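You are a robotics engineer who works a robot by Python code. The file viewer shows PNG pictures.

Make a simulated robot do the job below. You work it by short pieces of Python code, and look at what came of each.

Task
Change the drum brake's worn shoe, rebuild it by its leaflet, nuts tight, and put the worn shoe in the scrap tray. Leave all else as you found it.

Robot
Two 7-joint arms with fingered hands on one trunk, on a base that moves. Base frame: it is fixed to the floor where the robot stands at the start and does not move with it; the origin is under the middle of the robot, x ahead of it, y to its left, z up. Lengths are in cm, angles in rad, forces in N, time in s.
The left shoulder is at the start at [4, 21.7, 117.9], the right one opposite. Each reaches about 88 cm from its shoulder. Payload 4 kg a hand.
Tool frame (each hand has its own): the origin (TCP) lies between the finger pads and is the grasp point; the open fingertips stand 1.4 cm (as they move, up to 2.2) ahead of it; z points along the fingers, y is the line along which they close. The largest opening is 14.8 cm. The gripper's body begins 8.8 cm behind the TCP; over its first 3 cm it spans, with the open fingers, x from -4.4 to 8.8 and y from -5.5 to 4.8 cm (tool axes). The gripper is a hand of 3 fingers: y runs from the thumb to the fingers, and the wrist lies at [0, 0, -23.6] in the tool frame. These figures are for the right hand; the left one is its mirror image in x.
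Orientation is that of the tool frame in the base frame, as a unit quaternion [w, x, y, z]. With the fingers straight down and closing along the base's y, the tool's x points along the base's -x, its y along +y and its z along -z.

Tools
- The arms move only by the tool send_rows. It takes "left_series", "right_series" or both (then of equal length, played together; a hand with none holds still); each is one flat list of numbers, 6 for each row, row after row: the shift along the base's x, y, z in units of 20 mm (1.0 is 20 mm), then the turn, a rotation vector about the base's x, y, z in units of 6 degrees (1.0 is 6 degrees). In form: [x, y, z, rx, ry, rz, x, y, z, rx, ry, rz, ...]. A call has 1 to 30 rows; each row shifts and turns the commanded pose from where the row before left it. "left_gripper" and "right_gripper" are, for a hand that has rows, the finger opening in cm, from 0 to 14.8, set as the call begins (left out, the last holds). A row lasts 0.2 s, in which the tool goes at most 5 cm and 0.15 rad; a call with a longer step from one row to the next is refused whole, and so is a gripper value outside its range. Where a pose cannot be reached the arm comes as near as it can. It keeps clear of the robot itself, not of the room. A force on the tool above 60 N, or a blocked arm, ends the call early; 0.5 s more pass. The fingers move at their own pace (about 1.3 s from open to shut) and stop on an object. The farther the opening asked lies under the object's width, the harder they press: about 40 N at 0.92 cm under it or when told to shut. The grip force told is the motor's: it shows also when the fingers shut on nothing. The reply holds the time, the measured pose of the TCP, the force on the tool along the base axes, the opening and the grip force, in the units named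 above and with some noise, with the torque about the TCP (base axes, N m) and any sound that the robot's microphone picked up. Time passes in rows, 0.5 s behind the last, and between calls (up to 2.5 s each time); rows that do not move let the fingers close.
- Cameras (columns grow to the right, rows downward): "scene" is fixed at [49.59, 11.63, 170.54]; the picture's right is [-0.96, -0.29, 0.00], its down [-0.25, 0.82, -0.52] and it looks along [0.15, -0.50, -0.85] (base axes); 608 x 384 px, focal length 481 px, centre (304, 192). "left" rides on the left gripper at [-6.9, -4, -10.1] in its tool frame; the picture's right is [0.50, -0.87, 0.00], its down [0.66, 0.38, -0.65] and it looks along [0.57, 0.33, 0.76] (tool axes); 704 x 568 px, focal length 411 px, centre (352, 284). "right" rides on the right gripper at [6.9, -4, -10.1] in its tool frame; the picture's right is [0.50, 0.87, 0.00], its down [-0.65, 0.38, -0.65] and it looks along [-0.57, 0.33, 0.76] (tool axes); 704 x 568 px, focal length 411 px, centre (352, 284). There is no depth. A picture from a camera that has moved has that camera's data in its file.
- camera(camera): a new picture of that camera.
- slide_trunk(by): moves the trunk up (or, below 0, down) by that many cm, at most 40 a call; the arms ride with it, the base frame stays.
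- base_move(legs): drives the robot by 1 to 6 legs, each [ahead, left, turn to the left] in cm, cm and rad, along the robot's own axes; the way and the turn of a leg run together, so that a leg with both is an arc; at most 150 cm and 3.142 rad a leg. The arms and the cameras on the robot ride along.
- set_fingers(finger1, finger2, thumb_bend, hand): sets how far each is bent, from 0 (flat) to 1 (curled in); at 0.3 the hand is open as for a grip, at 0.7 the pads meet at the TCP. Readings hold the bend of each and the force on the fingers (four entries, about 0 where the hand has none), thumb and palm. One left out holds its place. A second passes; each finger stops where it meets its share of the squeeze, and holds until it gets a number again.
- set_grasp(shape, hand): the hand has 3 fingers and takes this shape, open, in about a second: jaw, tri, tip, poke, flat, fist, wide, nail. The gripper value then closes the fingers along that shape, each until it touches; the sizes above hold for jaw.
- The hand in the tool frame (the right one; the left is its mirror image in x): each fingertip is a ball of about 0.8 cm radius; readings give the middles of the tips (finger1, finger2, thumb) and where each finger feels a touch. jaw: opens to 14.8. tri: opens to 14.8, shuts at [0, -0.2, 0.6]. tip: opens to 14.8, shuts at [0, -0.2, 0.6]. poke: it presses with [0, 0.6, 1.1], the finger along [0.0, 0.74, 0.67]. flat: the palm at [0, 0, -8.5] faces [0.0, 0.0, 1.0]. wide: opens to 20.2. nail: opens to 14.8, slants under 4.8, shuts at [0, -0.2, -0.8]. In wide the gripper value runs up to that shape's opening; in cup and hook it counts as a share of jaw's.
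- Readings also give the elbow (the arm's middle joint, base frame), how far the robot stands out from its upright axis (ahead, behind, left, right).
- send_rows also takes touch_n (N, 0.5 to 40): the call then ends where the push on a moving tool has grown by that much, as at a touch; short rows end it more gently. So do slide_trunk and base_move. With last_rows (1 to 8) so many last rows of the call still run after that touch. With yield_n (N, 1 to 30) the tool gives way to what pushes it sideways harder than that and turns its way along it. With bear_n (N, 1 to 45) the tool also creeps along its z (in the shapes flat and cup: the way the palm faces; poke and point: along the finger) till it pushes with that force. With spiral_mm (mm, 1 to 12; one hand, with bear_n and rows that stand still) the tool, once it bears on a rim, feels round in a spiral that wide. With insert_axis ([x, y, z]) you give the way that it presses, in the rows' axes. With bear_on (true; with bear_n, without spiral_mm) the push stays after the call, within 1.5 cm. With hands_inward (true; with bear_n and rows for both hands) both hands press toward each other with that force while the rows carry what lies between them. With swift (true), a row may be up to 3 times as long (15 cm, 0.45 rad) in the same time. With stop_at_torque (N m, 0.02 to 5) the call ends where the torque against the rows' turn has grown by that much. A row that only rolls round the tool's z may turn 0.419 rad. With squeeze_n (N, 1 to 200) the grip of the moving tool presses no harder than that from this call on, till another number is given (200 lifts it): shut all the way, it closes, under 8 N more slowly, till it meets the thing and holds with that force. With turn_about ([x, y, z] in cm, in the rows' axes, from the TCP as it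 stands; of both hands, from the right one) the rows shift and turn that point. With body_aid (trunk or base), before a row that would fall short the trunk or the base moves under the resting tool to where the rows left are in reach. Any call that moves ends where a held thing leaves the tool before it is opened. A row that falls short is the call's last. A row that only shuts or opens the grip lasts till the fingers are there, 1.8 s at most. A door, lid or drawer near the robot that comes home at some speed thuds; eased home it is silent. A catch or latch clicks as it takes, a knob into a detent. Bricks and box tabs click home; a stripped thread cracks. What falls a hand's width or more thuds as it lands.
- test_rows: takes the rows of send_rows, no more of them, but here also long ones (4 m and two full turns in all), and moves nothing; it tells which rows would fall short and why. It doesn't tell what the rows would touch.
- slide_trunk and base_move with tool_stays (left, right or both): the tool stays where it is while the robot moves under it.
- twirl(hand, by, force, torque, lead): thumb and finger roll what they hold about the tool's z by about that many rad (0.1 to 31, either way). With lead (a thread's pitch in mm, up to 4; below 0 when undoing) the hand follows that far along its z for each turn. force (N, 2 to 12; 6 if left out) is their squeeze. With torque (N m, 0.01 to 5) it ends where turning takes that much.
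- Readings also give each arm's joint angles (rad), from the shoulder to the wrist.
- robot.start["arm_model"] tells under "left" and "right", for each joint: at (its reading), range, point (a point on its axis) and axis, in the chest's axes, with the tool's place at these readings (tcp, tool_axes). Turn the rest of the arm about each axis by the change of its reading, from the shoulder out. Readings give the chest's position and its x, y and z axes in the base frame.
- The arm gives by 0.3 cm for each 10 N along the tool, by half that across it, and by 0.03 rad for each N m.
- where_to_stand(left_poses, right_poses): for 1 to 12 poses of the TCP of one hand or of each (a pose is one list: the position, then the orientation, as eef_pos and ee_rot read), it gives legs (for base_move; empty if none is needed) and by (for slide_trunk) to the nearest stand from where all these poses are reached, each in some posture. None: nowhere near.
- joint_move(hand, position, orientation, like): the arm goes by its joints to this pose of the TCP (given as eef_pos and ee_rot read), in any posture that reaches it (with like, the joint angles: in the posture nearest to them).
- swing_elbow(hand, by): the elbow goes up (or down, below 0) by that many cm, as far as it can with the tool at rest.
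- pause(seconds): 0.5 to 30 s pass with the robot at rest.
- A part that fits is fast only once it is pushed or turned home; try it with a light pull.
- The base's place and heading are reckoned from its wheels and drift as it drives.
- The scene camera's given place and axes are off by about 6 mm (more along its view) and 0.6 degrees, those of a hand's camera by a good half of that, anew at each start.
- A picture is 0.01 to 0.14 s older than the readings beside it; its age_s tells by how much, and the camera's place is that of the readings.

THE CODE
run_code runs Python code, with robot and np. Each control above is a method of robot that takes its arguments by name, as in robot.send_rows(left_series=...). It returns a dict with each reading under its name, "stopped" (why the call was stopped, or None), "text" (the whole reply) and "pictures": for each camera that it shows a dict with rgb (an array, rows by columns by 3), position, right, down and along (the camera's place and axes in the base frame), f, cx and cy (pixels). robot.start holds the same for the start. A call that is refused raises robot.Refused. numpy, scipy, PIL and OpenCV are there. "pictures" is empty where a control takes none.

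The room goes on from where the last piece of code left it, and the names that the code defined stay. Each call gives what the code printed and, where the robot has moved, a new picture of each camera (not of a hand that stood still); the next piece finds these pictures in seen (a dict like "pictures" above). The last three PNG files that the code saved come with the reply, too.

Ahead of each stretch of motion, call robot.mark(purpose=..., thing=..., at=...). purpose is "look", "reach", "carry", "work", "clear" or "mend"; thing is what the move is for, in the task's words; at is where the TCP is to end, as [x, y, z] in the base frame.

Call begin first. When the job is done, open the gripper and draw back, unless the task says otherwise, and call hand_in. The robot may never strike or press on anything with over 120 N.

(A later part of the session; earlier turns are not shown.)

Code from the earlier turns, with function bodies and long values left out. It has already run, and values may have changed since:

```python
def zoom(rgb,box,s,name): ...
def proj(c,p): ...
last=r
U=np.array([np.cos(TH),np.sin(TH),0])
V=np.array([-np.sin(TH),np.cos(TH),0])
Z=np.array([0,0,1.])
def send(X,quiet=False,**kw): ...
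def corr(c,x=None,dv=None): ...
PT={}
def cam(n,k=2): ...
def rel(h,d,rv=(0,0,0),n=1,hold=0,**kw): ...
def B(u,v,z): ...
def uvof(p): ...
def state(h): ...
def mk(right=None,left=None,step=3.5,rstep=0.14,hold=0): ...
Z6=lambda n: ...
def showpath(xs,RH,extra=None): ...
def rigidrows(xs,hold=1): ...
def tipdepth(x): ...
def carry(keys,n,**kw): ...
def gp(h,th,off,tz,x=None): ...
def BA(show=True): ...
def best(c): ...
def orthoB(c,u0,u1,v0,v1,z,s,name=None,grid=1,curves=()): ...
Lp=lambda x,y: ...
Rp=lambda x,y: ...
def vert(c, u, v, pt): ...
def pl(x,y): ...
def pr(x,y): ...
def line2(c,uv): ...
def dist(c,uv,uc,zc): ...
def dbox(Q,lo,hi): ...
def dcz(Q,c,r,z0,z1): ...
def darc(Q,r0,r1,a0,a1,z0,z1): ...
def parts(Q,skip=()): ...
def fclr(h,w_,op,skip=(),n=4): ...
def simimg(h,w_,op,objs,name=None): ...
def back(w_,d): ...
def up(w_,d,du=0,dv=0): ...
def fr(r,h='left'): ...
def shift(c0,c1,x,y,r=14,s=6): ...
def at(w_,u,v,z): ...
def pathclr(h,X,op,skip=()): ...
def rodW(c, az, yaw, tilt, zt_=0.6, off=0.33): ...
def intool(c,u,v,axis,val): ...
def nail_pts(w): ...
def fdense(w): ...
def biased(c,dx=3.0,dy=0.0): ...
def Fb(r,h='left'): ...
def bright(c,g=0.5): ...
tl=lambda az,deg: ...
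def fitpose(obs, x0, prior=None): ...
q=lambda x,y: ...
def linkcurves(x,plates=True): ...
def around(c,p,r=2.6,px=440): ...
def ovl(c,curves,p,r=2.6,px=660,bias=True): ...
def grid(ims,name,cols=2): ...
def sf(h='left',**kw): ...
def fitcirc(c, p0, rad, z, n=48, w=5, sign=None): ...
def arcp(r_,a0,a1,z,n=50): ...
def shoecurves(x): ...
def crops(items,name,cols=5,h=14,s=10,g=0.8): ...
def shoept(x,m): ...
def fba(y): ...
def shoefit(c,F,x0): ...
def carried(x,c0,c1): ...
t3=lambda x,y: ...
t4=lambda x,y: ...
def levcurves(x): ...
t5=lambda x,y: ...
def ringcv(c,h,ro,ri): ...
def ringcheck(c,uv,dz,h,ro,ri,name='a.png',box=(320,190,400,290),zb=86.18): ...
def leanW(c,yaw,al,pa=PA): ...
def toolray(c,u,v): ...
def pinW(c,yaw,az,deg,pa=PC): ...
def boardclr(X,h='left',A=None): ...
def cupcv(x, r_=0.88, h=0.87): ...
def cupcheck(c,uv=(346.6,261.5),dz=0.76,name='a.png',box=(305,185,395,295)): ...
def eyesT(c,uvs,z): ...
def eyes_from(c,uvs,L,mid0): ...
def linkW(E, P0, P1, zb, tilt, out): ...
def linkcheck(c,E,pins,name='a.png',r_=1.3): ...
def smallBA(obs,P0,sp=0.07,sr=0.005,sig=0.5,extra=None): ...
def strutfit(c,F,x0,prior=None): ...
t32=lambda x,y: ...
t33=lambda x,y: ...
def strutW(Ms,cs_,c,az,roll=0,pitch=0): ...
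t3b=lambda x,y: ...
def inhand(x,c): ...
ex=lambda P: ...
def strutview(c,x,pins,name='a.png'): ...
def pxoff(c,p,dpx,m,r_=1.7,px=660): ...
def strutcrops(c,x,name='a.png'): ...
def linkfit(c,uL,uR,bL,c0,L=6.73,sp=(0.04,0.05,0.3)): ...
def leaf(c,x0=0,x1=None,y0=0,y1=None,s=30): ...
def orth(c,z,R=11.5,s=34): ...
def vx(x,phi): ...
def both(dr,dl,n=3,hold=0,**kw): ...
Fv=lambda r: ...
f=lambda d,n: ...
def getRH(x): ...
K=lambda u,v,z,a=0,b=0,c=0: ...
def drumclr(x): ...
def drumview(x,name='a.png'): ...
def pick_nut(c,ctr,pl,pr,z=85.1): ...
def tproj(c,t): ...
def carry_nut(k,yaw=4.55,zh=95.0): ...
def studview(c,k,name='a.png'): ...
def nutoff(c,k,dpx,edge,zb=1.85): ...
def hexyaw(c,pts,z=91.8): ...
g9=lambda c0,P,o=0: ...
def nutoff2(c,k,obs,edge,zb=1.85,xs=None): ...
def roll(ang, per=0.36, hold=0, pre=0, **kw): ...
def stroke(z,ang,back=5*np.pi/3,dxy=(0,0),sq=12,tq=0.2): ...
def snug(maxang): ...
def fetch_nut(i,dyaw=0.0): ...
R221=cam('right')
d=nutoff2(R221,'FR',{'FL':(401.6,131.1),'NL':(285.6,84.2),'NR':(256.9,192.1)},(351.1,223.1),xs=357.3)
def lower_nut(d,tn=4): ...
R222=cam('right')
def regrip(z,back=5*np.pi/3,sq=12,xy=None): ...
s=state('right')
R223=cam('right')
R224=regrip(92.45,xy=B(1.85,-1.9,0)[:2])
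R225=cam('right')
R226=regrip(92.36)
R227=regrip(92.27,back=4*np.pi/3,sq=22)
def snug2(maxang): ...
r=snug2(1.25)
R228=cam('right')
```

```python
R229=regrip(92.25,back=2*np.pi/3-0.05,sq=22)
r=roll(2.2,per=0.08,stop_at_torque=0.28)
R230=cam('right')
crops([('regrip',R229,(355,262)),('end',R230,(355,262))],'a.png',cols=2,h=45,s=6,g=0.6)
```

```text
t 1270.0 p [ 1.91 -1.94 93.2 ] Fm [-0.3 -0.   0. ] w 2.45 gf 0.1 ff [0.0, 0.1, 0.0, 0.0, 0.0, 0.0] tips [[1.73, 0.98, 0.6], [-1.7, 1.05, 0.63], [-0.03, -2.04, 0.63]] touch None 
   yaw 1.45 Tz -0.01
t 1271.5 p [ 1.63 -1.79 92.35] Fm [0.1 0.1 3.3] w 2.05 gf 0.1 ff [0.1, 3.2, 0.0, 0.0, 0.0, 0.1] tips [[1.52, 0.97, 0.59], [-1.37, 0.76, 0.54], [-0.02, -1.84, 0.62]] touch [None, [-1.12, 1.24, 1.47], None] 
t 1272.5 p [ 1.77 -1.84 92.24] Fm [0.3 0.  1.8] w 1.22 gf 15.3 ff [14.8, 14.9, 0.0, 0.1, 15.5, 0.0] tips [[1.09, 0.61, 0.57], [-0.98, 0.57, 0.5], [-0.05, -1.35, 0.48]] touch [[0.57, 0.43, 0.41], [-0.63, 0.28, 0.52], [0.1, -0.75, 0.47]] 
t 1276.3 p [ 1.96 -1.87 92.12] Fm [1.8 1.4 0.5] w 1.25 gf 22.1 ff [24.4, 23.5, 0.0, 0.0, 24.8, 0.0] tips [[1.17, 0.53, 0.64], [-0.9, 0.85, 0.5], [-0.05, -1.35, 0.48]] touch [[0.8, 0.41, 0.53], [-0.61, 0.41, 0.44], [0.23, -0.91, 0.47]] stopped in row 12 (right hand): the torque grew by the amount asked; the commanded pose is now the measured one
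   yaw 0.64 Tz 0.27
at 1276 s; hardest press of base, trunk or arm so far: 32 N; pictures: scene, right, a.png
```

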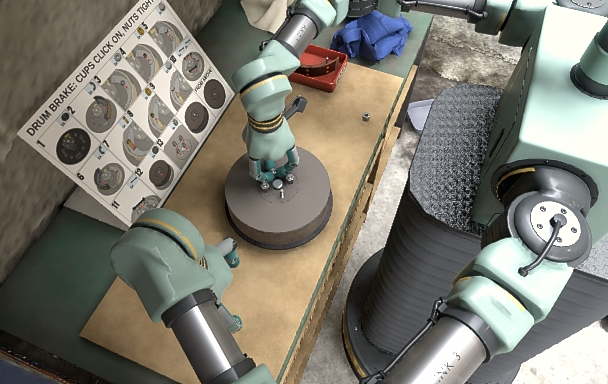

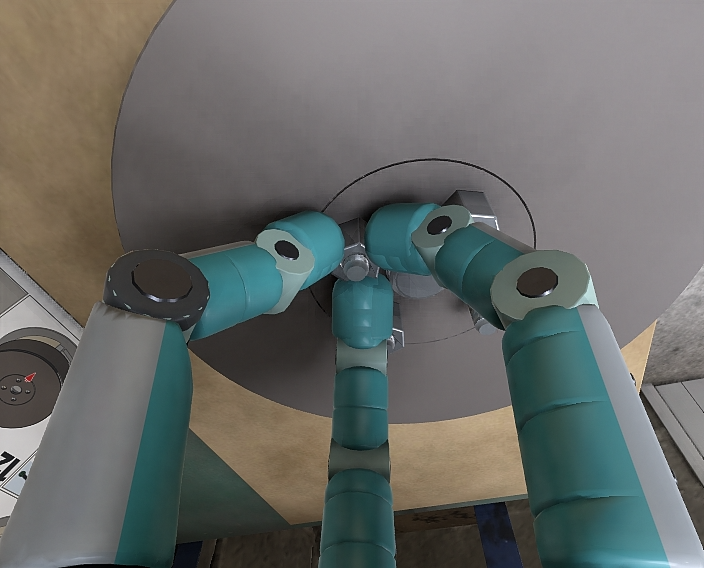

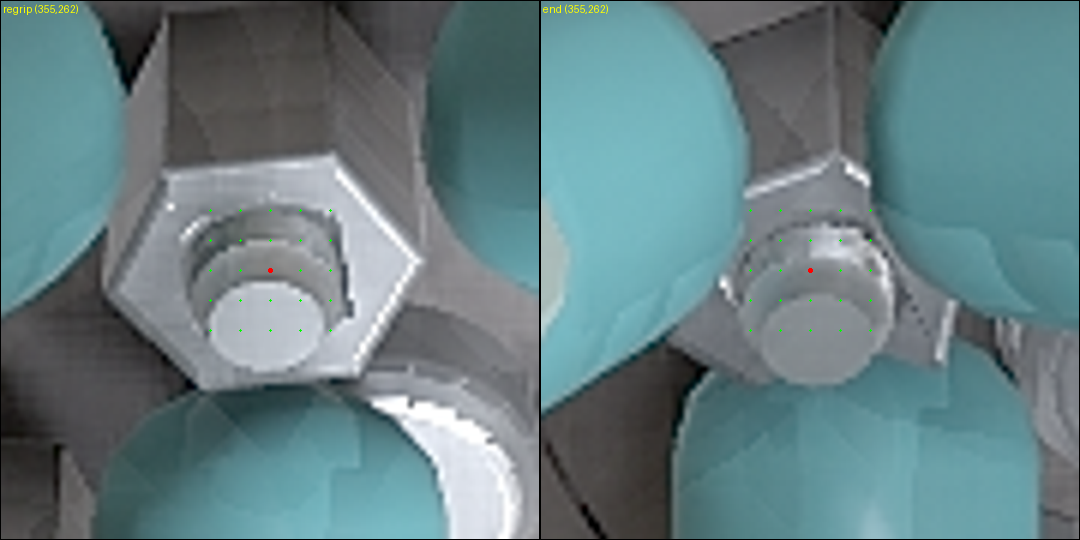

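```python
r=roll(0.07,per=0.07,hold=1,stop_at_torque=0.1)
R231=fetch_nut(1)
```

```text
t 1277.5 p [ 1.98 -1.88 92.14] Fm [-1.  -0.6  0.6] w 1.24 gf 22.2 ff [25.7, 24.2, 0.1, 0.1, 23.3, 0.0] tips [[1.23, 0.63, 0.57], [-0.9, 0.85, 0.5], [-0.05, -1.35, 0.48]] touch [[0.73, 0.55, 0.59], [-0.59, 0.47, 0.45], [0.24, -0.75, 0.58]] 
   yaw 0.57 Tz 0.39
t 1280.0 p [ 1.91 -1.56 94.15] Fm [-0.3  0.4 -0.3] w 2.52 gf 0.0 ff [0.1, 0.0, 0.1, 0.0, 0.1, 0.0] tips [[1.7, 1.03, 0.59], [-1.7, 1.0, 0.59], [-0.04, -2.02, 0.52]] touch None 
right 21 rows; min clearance shelf,brake,tray,mat,drum [10.8  0.9  7.   2.6  2.5] at [10  0 19 19  0]
t 1284.7 p [-10.03 -28.4   87.4 ] Fm [0.1 0.3 0.2] w 2.56 gf 0.1 ff [0.1, 0.1, 0.0, 0.0, 0.1, 0.1] tips [[1.7, 1.03, 0.59], [-1.68, 1.0, 0.49], [-0.04, -2.02, 0.52]] touch None
at 1285 s; hardest press of base, trunk or arm so far: 32 N; pictures: scene, right, a.png
```

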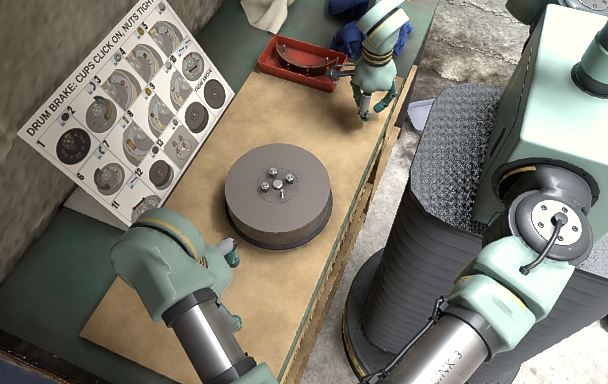

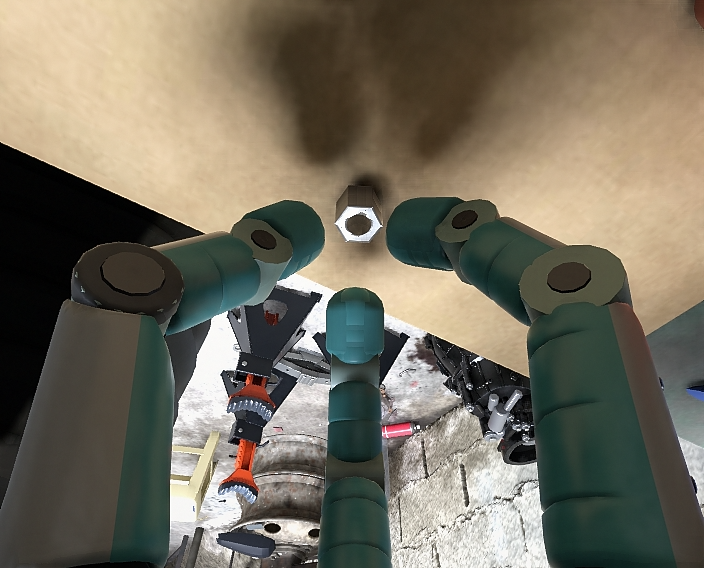

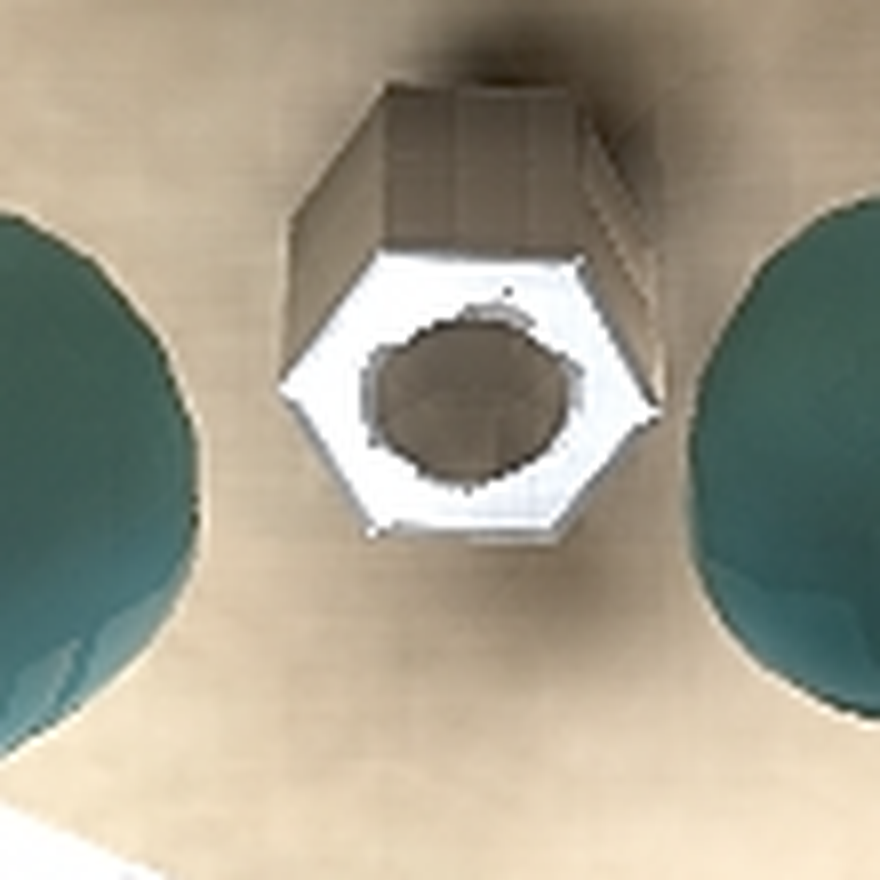

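```python
r=pick_nut(R231,(358.7,225.05),(334.6,223.5),(382.75,226.6),z=85.13)
assert r['right_gripper_force']>5 and r['right_grip_width']>0.9
r=carry_nut('NL',yaw=4.6)
R232=cam('right');studview(R232,'NL')
crops([(j,R232,proj(corr(R232),PT['s'+j])) for j in ('FL','FR','NR')]+[('edge',R232,(355,218))],'b.png',cols=4,h=20,s=9,g=0.6)
```

```text
off [ 0.17 -0.08 -2.62] turn -4.0 cmd-cam [ 0.1  -0.12 -0.07]
t 1287.5 p [ -9.85 -28.57  85.29] Fm [0.1 0.  0.1] w 1.45 gf 11.7 ff [10.2, 10.1, 0.0, 0.0, 9.7, 0.0] tips [[1.07, 0.61, 0.5], [-1.12, 0.66, 0.52], [0.04, -1.31, 0.53]] touch [[0.59, 0.32, 0.54], [-0.79, 0.43, 0.54], [-0.08, -0.77, 0.48]] 
right 19 rows; min clearance shelf,brake,tray,mat,drum [10.7  1.5  6.2  0.7  2.6] at [ 7 16  0  0  9]
t 1291.6 p [-1.88  1.67 94.98] Fm [ 0.2  0.3 -0. ] w 1.42 gf 12.7 ff [9.5, 9.8, 0.0, 0.0, 10.4, 0.0] tips [[1.07, 0.61, 0.5], [-1.12, 0.66, 0.52], [0.04, -1.31, 0.53]] touch [[0.71, 0.26, 0.54], [-0.69, 0.28, 0.54], [-0.05, -0.78, 0.52]] 
tcp [-1.89  1.8  94.93] cmd [-1.83  1.79 94.92] {'FL': [437.3, 268.8], 'FR': [386.2, 325.2], 'NL': [356.1, 228.8], 'NR': [311.0, 294.7]}
at 1292 s; hardest press of base, trunk or arm so far: 32 N; pictures: scene, right, a.png, b.png
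```

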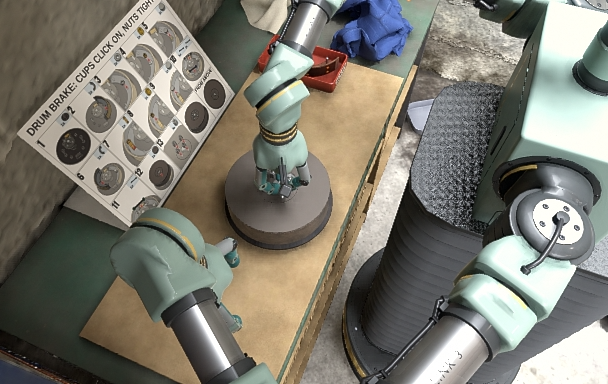

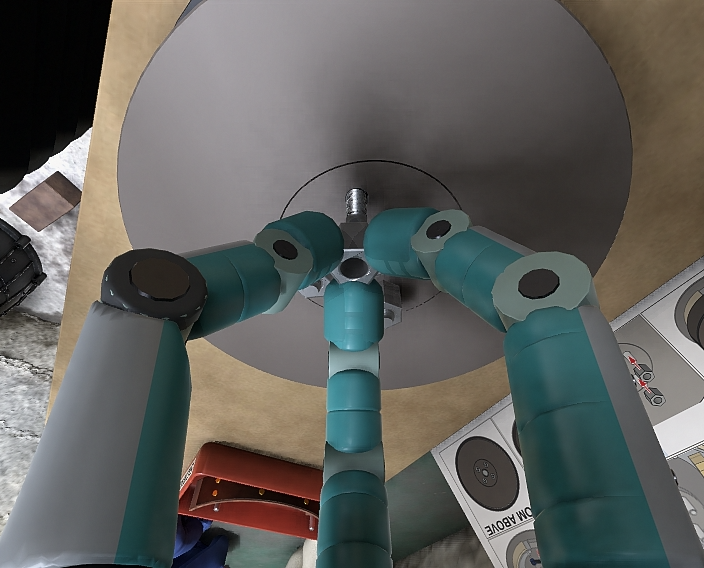

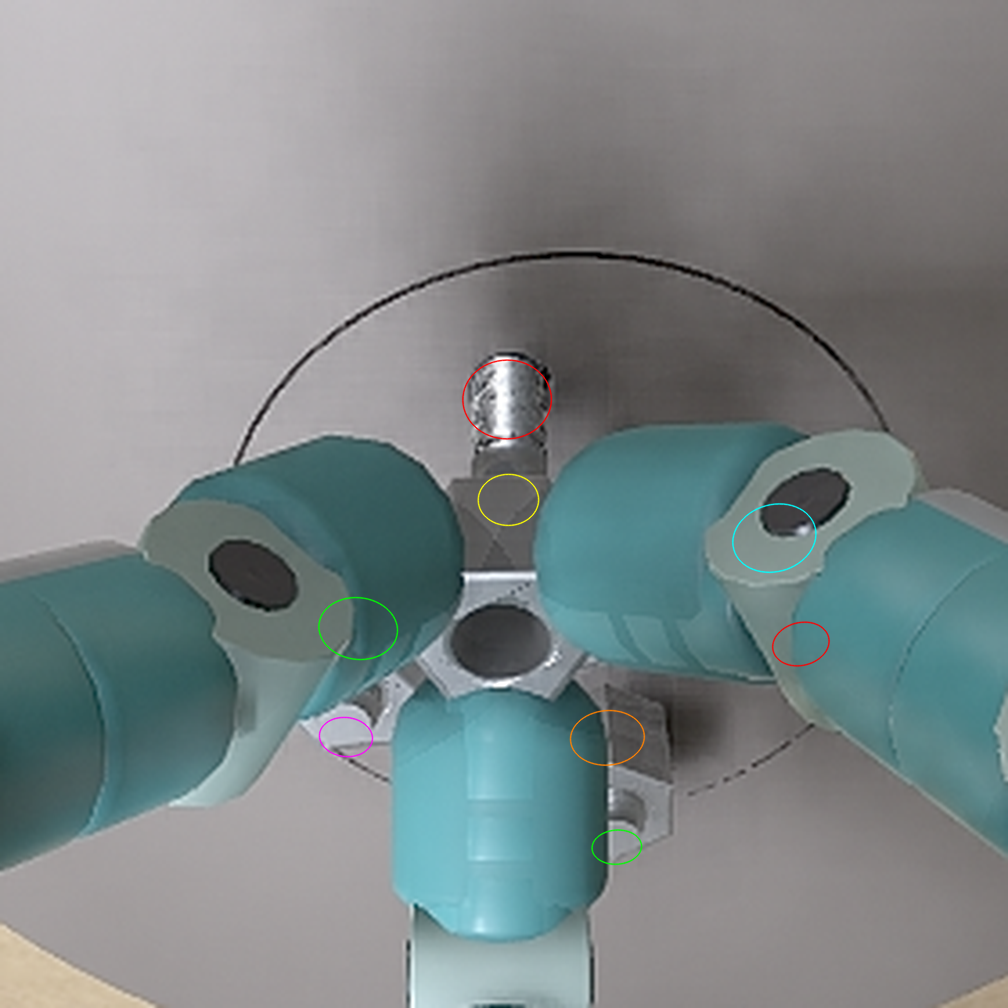

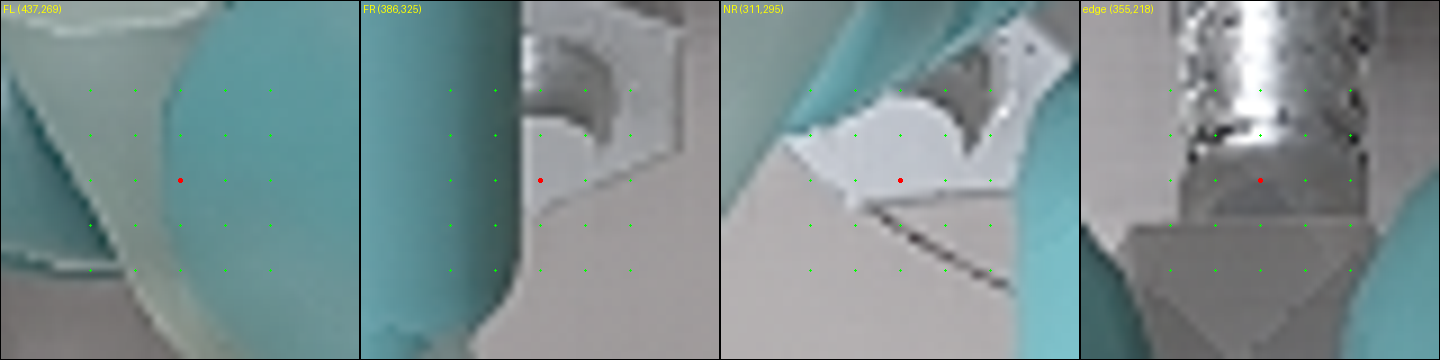

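```python
d=nutoff2(R232,'NL',{'FR':(385.9,322.7),'NR':(311.1,291.3)},(354,223.1),xs=356.6)
assert np.linalg.norm(d)<0.3
r=lower_nut(d)
R233=cam('right');zoom(bright(R233,0.6)['rgb'],(280,200,430,320),6,'a.png');print(uvof(state('right')[:3]))
```

```text
cam shift [ 0.03 -0.09  0.08] [ 0.9 -0.2  0.4  0.6 -0.6  0.2 -0.9  0.8] nut bottom [-1.84  1.68 93.15] offset uv [ 0.05  0.11 -0.91]
t 1294.3 p [-1.75  1.89 92.63] Fm [-0.5  0.3  2.3] w 1.41 gf 12.3 ff [9.4, 9.7, 0.0, 0.1, 11.1, 0.0] tips [[1.08, 0.55, 0.54], [-1.12, 0.66, 0.52], [0.04, -1.31, 0.53]] touch [[0.74, 0.31, 0.46], [-0.68, 0.22, 0.55], [0.04, -0.81, 0.53]] 
[-1.76  1.93 92.43]
at 1294 s; hardest press of base, trunk or arm so far: 32 N; pictures: scene, right, a.png
```

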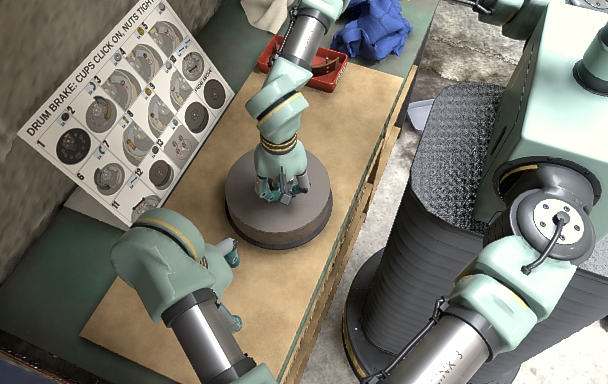

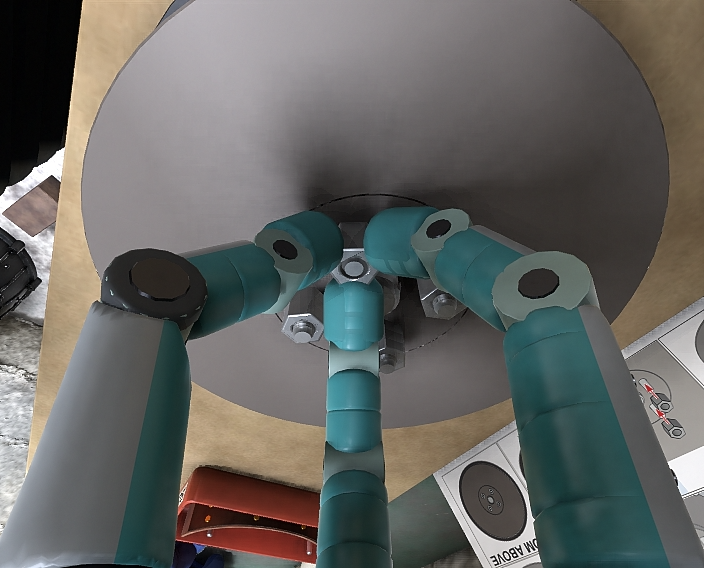

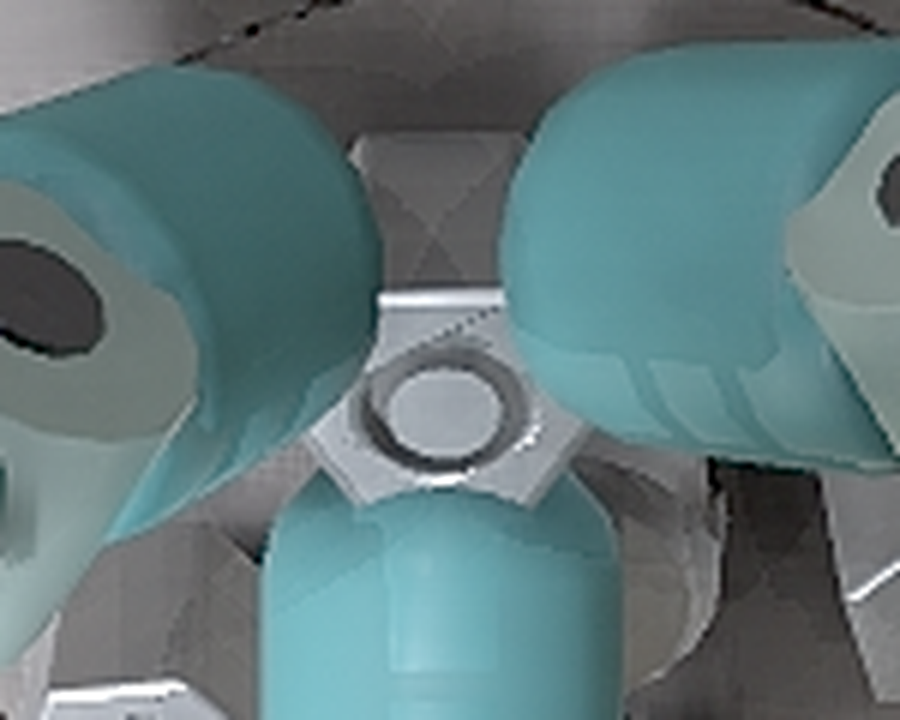

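```python
s=state('right');Y0=s[3]
robot.mark(purpose='work',thing='drum nut',at=[float(PT['sNL'][0]),float(PT['sNL'][1]),92.25])
r=roll(Y0+0.79,stop_at_torque=0.2)
R234=cam('right')
assert not r['stopped']
R235=regrip(92.47,xy=B(-1.8,1.85,0)[:2])
r=roll(5*np.pi/3,stop_at_torque=0.2)
assert not r['stopped']
R236=regrip(92.38)
r=roll(5*np.pi/3,stop_at_torque=0.2)
R237=cam('right')
crops([('1',R234,(355,262)),('regrip',R235,(355,262)),('regrip',R236,(355,262)),('3',R237,(355,262))],'a.png',cols=4,h=36,s=6,g=0.6)
```

```text
t 1298.0 p [-1.75  1.88 92.49] Fm [ 0.5  0.8 -0.1] w 1.41 gf 12.2 ff [10.2, 10.4, 0.0, 0.1, 10.1, 0.1] tips [[1.04, 0.62, 0.48], [-1.12, 0.66, 0.52], [0.04, -1.31, 0.53]] touch [[0.73, 0.36, 0.48], [-0.69, 0.36, 0.43], [0.03, -0.84, 0.49]] 
   yaw -0.79 Tz -0.01
t 1303.3 p [-1.77  1.87 93.05] Fm [-0.3  0.4  1.1] w 2.29 gf 0.0 ff [0.1, 0.0, 0.1, 0.0, 0.0, 0.1] tips [[1.71, 1.05, 0.6], [-1.76, 1.02, 0.62], [0.0, -2.03, 0.65]] touch None 
   yaw 4.45 Tz -0.02
t 1304.8 p [-1.85  2.02 92.62] Fm [-0.5 -0.2 -0.3] w 2.02 gf 0.0 ff [0.0, 0.7, 0.0, 0.0, 0.0, 0.0] tips [[1.62, 0.94, 0.6], [-1.46, 0.83, 0.56], [-0.07, -1.96, 0.62]] touch [None, [-1.29, 1.23, 1.38], None] 
t 1306.4 p [-1.81  1.87 92.27] Fm [-0.1  0.1  0.3] w 1.16 gf 12.3 ff [11.0, 10.8, 0.0, 0.0, 10.2, 0.1] tips [[1.08, 0.65, 0.67], [-1.11, 0.65, 0.53], [-0.1, -1.29, 0.46]] touch [[0.7, 0.37, 0.55], [-0.71, 0.27, 0.42], [-0.01, -0.73, 0.51]] 
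t 1310.2 p [-1.81  1.87 92.26] Fm [ 1.4 -0.1 -1.7] w 1.16 gf 12.2 ff [9.6, 9.9, 0.0, 0.0, 9.3, 0.0] tips [[1.08, 0.65, 0.67], [-1.1, 0.6, 0.59], [-0.1, -1.29, 0.46]] touch [[0.71, 0.43, 0.59], [-0.65, 0.27, 0.61], [0.03, -0.65, 0.53]] 
   yaw -0.79 Tz 0.01
t 1316.0 p [-1.71  1.75 93.04] Fm [0.1 0.5 0. ] w 2.45 gf 0.1 ff [0.0, 0.1, 0.1, 0.0, 0.0, 0.0] tips [[1.7, 0.98, 0.63], [-1.75, 0.97, 0.55], [0.03, -2.04, 0.53]] touch None 
   yaw 4.45 Tz 0.02
t 1317.0 p [-1.83  1.91 92.26] Fm [-0.7  0.4  1.5] w 2.01 gf 0.0 ff [0.0, 1.3, 0.0, 0.0, 0.0, 0.1] tips [[1.7, 0.98, 0.63], [-1.61, 0.98, 0.63], [-0.08, -1.89, 0.54]] touch [None, [-1.26, 1.18, 1.47], None] 
t 1318.4 p [-1.7   2.   92.34] Fm [-0.8  0.2  0.4] w 1.05 gf 11.6 ff [10.1, 10.7, 0.1, 0.0, 12.1, 0.0] tips [[1.07, 0.56, 0.51], [-1.15, 0.6, 0.55], [0.03, -1.28, 0.63]] touch [[0.63, 0.39, 0.46], [-0.77, 0.33, 0.6], [0.03, -0.8, 0.67]] 
t 1322.1 p [-1.75  1.86 92.38] Fm [-3.   1.2  0.1] w 0.95 gf 11.7 ff [11.1, 9.5, 0.0, 0.0, 12.1, 0.0] tips [[1.22, 0.6, 0.49], [-1.12, 0.78, 0.63], [0.03, -1.28, 0.63]] touch [[0.74, 0.42, 0.46], [-0.62, 0.37, 0.63], [0.08, -0.74, 0.56]] 
   yaw -0.79 Tz 0.0
at 1322 s; hardest press of base, trunk or arm so far: 32 N; pictures: scene, right, a.png
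```

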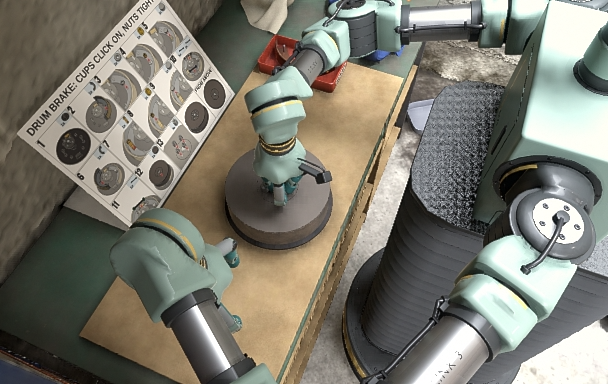

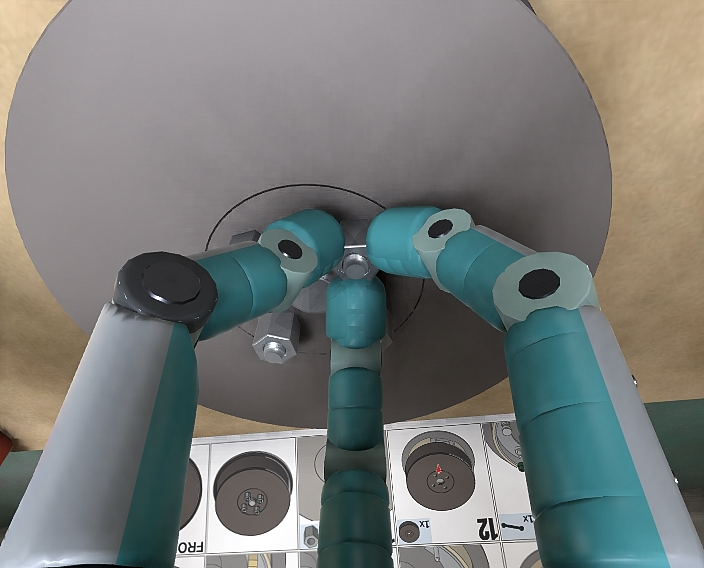

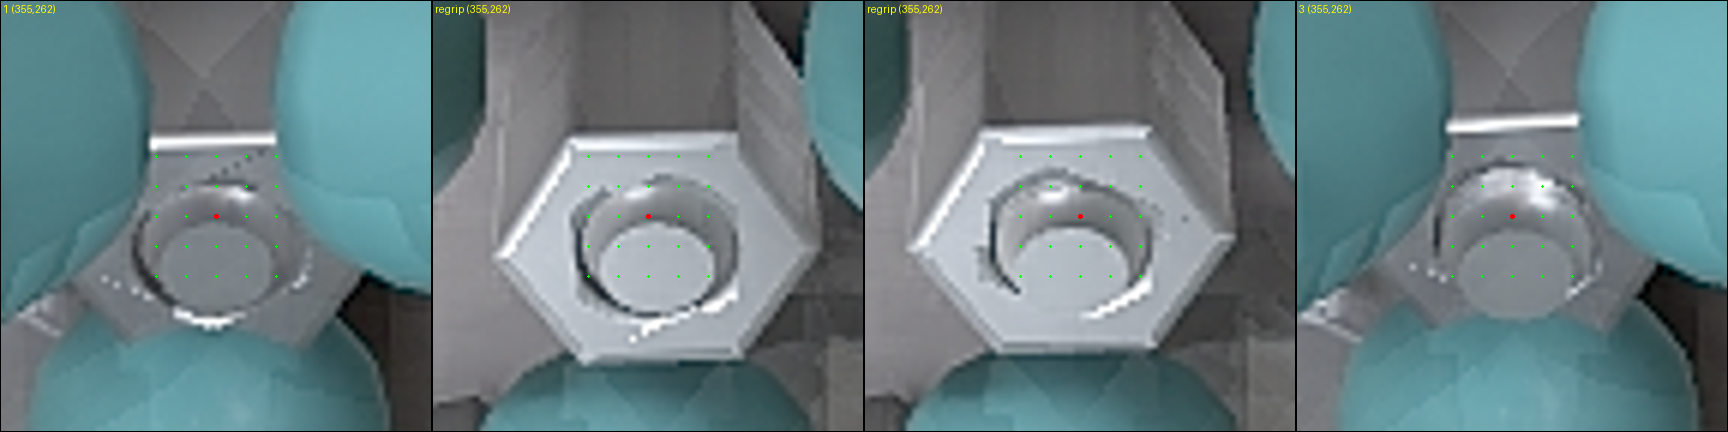

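```python
R238=regrip(92.27,back=5*np.pi/3+0.04,sq=22)
r=roll(3.8,stop_at_torque=0.15)
r=roll(state('right')[3]+0.82,per=0.07,stop_at_torque=0.31 if not r['stopped'] else 0.15)
R239=cam('right')
crops([('regrip',R238,(355,262)),('end',R239,(355,262))],'a.png',cols=2,h=45,s=6,g=0.6)
```

```text
t 1327.5 p [-1.84  1.81 93.06] Fm [-0.2 -1.  -0.1] w 2.52 gf 0.1 ff [0.1, 0.1, 0.0, 0.0, 0.0, 0.0] tips [[1.75, 0.96, 0.64], [-1.75, 0.94, 0.52], [0.02, -2.04, 0.58]] touch None 
   yaw 4.49 Tz -0.01
t 1328.5 p [-1.68  1.88 92.46] Fm [-0.3 -1.9  4.8] w 2.05 gf 5.8 ff [2.3, 3.8, 0.0, 0.0, 0.9, 0.0] tips [[1.12, 0.52, 0.26], [-1.1, 0.68, 0.35], [0.06, -1.5, 0.48]] touch [[0.57, 0.31, 0.66], [-0.71, 0.25, 0.6], [-0.02, -0.81, 0.55]] 
t 1329.8 p [-1.67  1.87 92.5 ] Fm [ 1.3 -1.3  5.5] w 2.03 gf 5.5 ff [3.0, 4.8, 0.1, 0.1, 0.8, 0.0] tips [[1.11, 0.62, 0.36], [-1.13, 0.69, 0.41], [-0.04, -1.51, 0.36]] touch [[0.65, 0.32, 0.54], [-0.6, 0.37, 0.64], [0.01, -0.81, 0.6]] 
t 1332.8 p [-1.81  1.96 92.43] Fm [-1.3  0.9  3.4] w 1.89 gf 5.2 ff [3.1, 4.1, 0.0, 0.0, 1.3, 0.0] tips [[1.11, 0.62, 0.36], [-1.13, 0.69, 0.41], [0.01, -1.54, 0.53]] touch [[0.65, 0.43, 0.72], [-0.58, 0.26, 0.61], [0.12, -0.88, 0.64]] 
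   yaw 0.69 Tz 0.01
t 1337.7 p [-1.69  1.96 92.63] Fm [0.4 3.3 6. ] w 1.93 gf 5.1 ff [3.7, 5.2, 0.0, 0.0, 1.7, 0.1] tips [[0.97, 0.61, 0.31], [-0.98, 0.61, 0.43], [0.01, -1.54, 0.53]] touch [[0.67, 0.41, 0.7], [-0.67, 0.34, 0.85], [-0.01, -1.02, 0.82]] 
   yaw -0.82 Tz 0.06
at 1338 s; hardest press of base, trunk or arm so far: 32 N; pictures: scene, right, a.png
```

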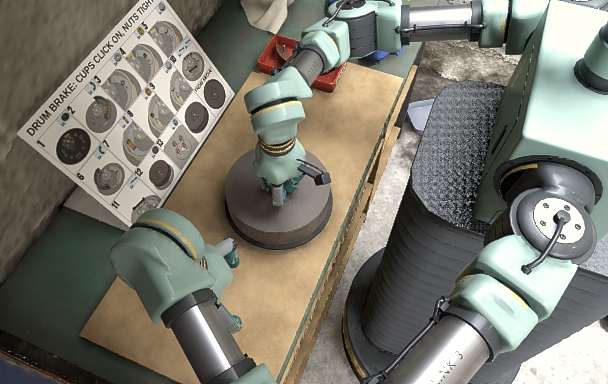

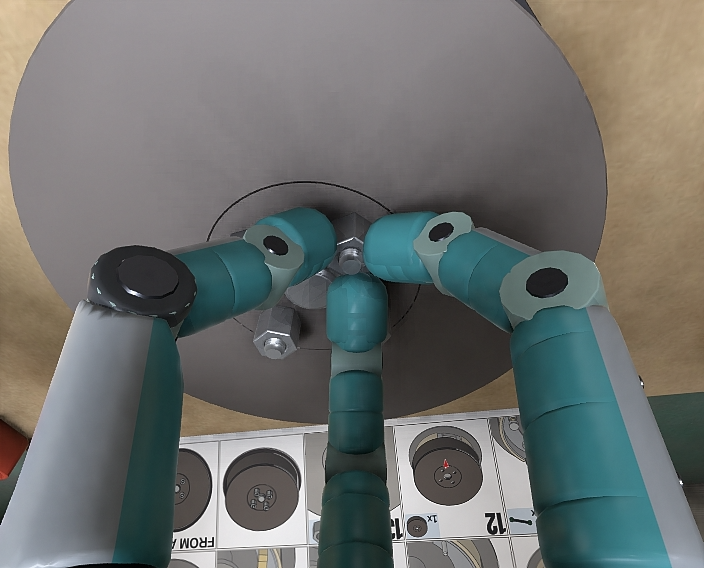

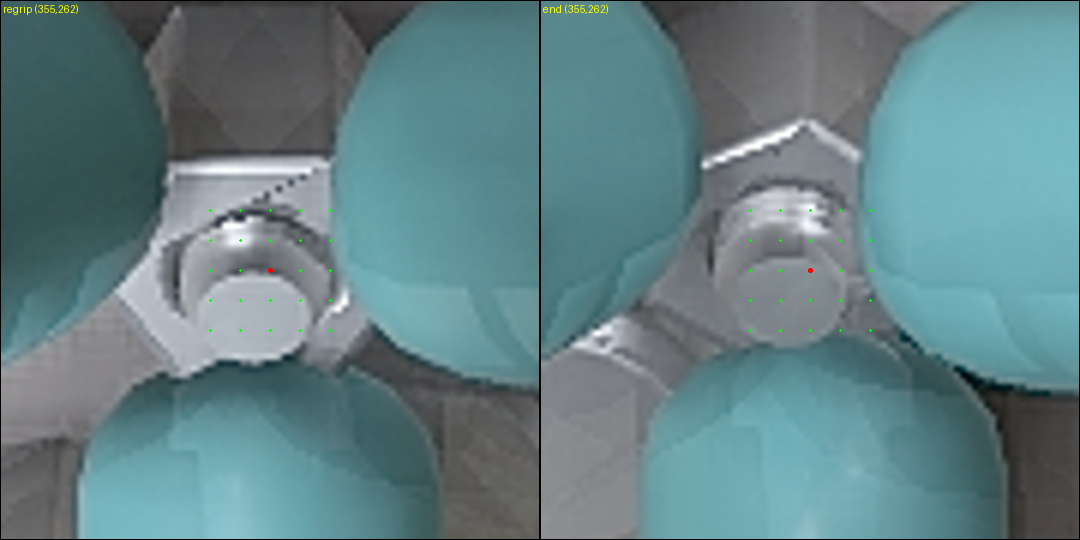

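```python
s=state('right');d=Z*(93.2-s[2])
robot.mark(purpose='mend',thing='drum nut',at=[float(s[0]),float(s[1]),92.15])
r=send({'right':np.r_[Z6(1),np.tile(np.r_[d/4,0,0,0],(2,1))]},quiet=True,right_gripper=2.6,squeeze_n=200);fr(r,'right')
r=roll(-(2*np.pi/3+0.48),per=0.4,right_gripper=2.1)
R240=cam('right');zoom(bright(R240,0.6)['rgb'],(300,190,410,300),8,'a.png')
```

```text
t 1340.0 p [-1.82  1.77 93.01] Fm [ 0.  -0.3  0.1] w 2.5 gf 0.1 ff [0.0, 0.0, 0.1, 0.0, 0.0, 0.0] tips [[1.73, 1.01, 0.5], [-1.7, 0.88, 0.6], [-0.04, -1.97, 0.56]] touch None 
t 1342.3 p [-1.83  1.86 93.22] Fm [ 0.8 -0.5  0.3] w 2.18 gf 0.1 ff [0.0, 0.0, 0.0, 0.1, 0.0, 0.0] tips [[1.63, 0.93, 0.5], [-1.5, 0.91, 0.49], [-0.03, -1.78, 0.6]] touch None 
   yaw 1.75 Tz 0.02
at 1342 s; hardest press of base, trunk or arm so far: 32 N; pictures: scene, right, a.png
```

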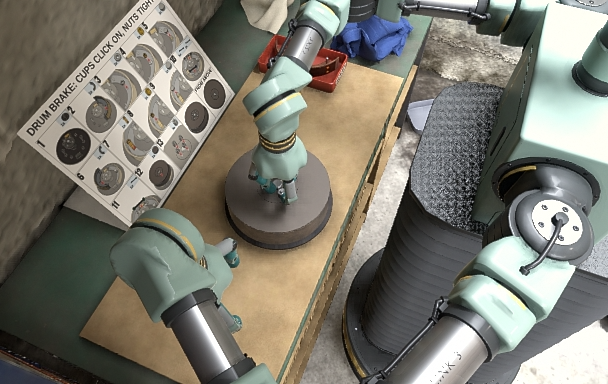

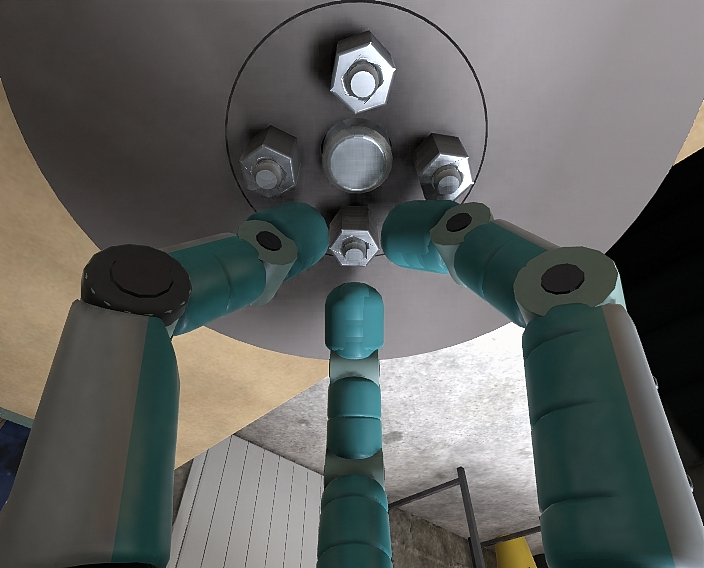

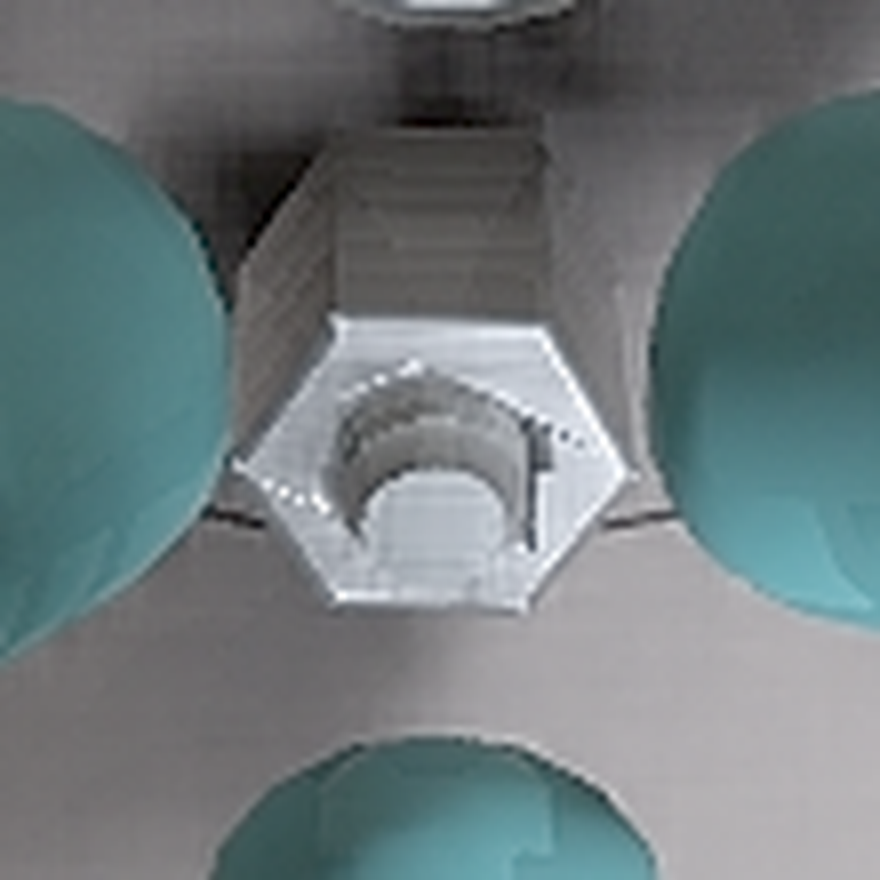

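```python
s=state('right')
r=send({'right':np.tile(np.r_[0,0,(92.22-s[2])/6,0,0,0],(3,1))},quiet=True,touch_n=8);fr(r,'right')
robot.mark(purpose='work',thing='drum nut',at=[float(s[0]),float(s[1]),92.2])
r=rel('right',[0,0,0],n=2,right_gripper=0,squeeze_n=22,quiet=True)
if r['right_gripper_force']<12: r=rel('right',[0,0,0],n=2,quiet=True)
fr(r,'right');assert r['right_gripper_force']>10
r=roll(2.0,per=0.07,stop_at_torque=0.32)
R241=cam('right')
crops([('end',R241,(355,262))],'a.png',cols=1,h=55,s=6,g=0.6)
```

```text
t 1343.4 p [-2.07  1.91 92.16] Fm [0.1 0.1 1.6] w 2.16 gf 0.1 ff [0.7, 0.1, 0.0, 0.0, 0.0, 0.1] tips [[1.63, 0.93, 0.5], [-1.5, 0.91, 0.49], [-0.03, -1.78, 0.6]] touch [[2.68, 0.98, 0.43], None, None] 
t 1345.2 p [-1.76  1.87 91.98] Fm [0.9 0.3 0.2] w 1.19 gf 19.5 ff [15.3, 15.7, 0.0, 0.1, 17.1, 0.0] tips [[1.07, 0.57, 0.37], [-1.08, 0.58, 0.53], [-0.02, -1.33, 0.5]] touch [[0.62, 0.38, 0.52], [-0.61, 0.46, 0.43], [0.04, -0.83, 0.52]] 
t 1349.7 p [-1.65  1.8  92.04] Fm [2.3 2.  0.1] w 1.11 gf 22.4 ff [22.9, 23.2, 0.0, 0.0, 35.7, 0.1] tips [[1.24, 0.6, 0.48], [-0.85, 0.9, 0.56], [-0.03, -1.08, 0.5]] touch [[0.71, 0.47, 0.48], [-0.61, 0.6, 0.54], [0.16, -0.84, 0.66]] stopped in row 14 (right hand): the torque grew by the amount asked; the commanded pose is now the measured one
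   yaw 0.92 Tz 0.28
at 1350 s; hardest press of base, trunk or arm so far: 32 N; pictures: scene, right, a.png
```

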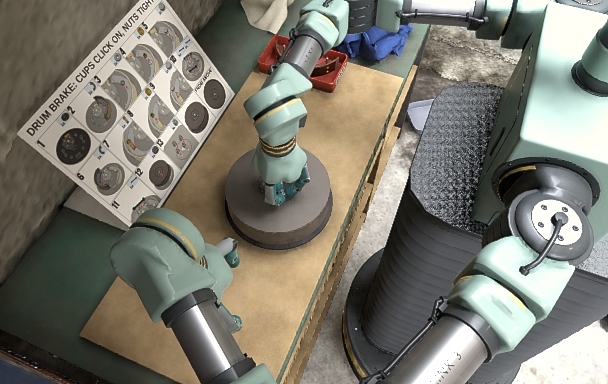

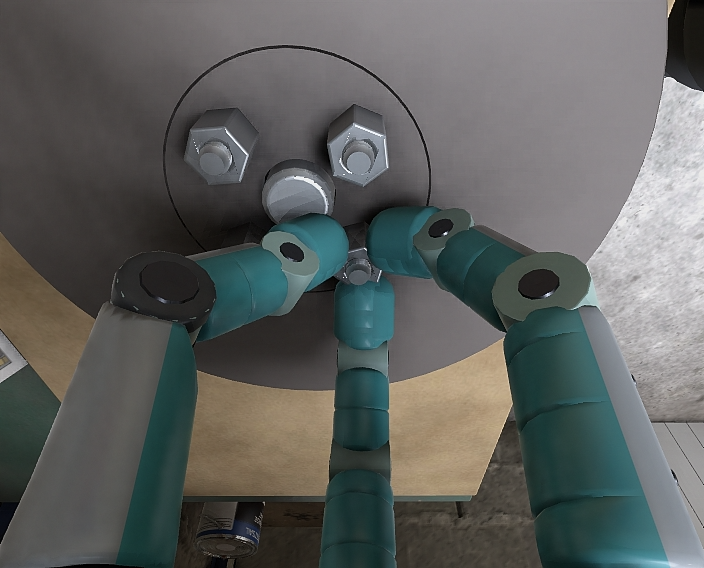

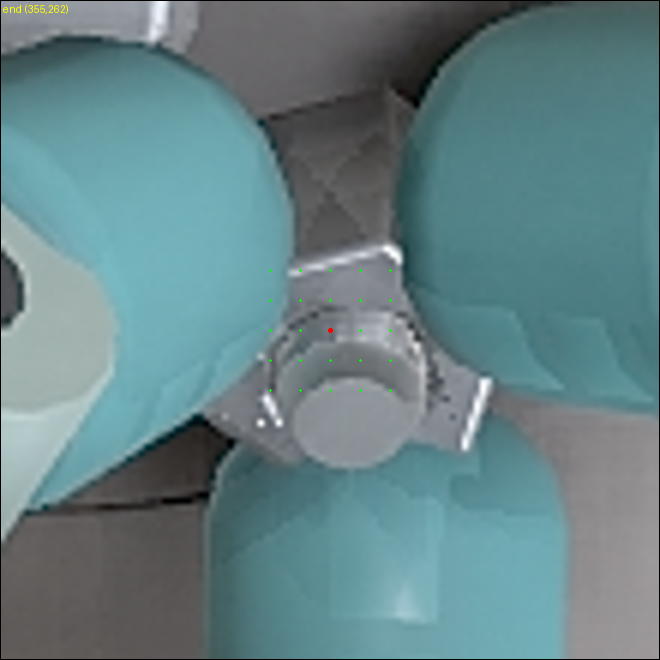

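```python
s=state('right');d=Z*(93.15-s[2]);d[:2]=B(-1.8,1.85,0)[:2]-s[:2]
r=send({'right':np.r_[Z6(1),np.tile(np.r_[d/4,0,0,0],(2,1))]},quiet=True,right_gripper=2.5,squeeze_n=200);fr(r,'right')
r=roll(-(2.3-state('right')[3]),per=0.3,hold=1,right_gripper=2.1)
assert min(np.hypot(t[0],t[1]) for t in r['right_fingertips'])>1.6,r['right_fingertips']
R242=cam('right');s=state('right')
r=send({'right':np.tile(np.r_[0,0,(92.27-s[2])/6,0,0,0],(3,1))},quiet=True,touch_n=8);fr(r,'right')
r=rel('right',[0,0,0],n=2,right_gripper=0,squeeze_n=22,quiet=True)
if r['right_gripper_force']<12: r=rel('right',[0,0,0],n=2,quiet=True)
fr(r,'right');assert r['right_gripper_force']>10
r=roll(1.2,per=0.06,stop_at_torque=0.33)
R243=cam('right')
crops([('before',R242,(355,245)),('end',R243,(355,262))],'a.png',cols=2,h=55,s=6,g=0.6)
```

```text
t 1351.5 p [-1.84  1.77 93.16] Fm [ 0.4 -0.6 -0.5] w 2.56 gf 0.0 ff [0.1, 0.0, 0.1, 0.0, 0.0, 0.0] tips [[1.85, 1.02, 0.54], [-1.84, 0.98, 0.59], [-0.01, -2.23, 0.62]] touch None 
t 1353.3 p [-1.82  1.82 93.14] Fm [0.5 0.3 0. ] w 2.07 gf 0.0 ff [0.0, 0.0, 0.0, 0.1, 0.0, 0.0] tips [[1.64, 0.93, 0.67], [-1.6, 0.93, 0.68], [-0.06, -1.77, 0.53]] touch None 
   yaw 2.30 Tz 0.0
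t 1354.5 p [-1.75  1.8  92.18] Fm [-1.1  0.3  2.4] w 2.1 gf 0.0 ff [1.9, 0.0, 0.0, 0.1, 0.0, 0.1] tips [[1.56, 1.05, 0.53], [-1.6, 0.93, 0.68], [-0.06, -1.77, 0.53]] touch [[1.7, 0.55, 1.36], None, None] 
t 1355.7 p [-1.79  1.72 92.07] Fm [-0.4  0.2  1.2] w 1.15 gf 15.6 ff [14.0, 13.5, 0.1, 0.0, 14.1, 0.1] tips [[0.96, 0.72, 0.51], [-1.08, 0.73, 0.5], [-0.04, -1.22, 0.46]] touch [[0.61, 0.45, 0.46], [-0.75, 0.34, 0.51], [0.04, -0.69, 0.51]] 
t 1360.6 p [-1.35  2.03 92.62] Fm [2.7 5.9 7.9] w 0.35 gf 7.3 ff [17.8, 0.1, 0.1, 0.1, 0.1, 0.1] tips [[-0.61, 0.15, -0.06], [-1.38, -0.39, 0.63], [0.03, -1.37, 0.62]] touch [[-0.55, 0.07, 0.41], None, None] stopped in row 15 (right hand): the held thing left the tool; the commanded pose is now the measured one
   yaw 1.55 Tz -0.01
at 1361 s; hardest press of base, trunk or arm so far: 32 N; pictures: scene, right, a.png
```

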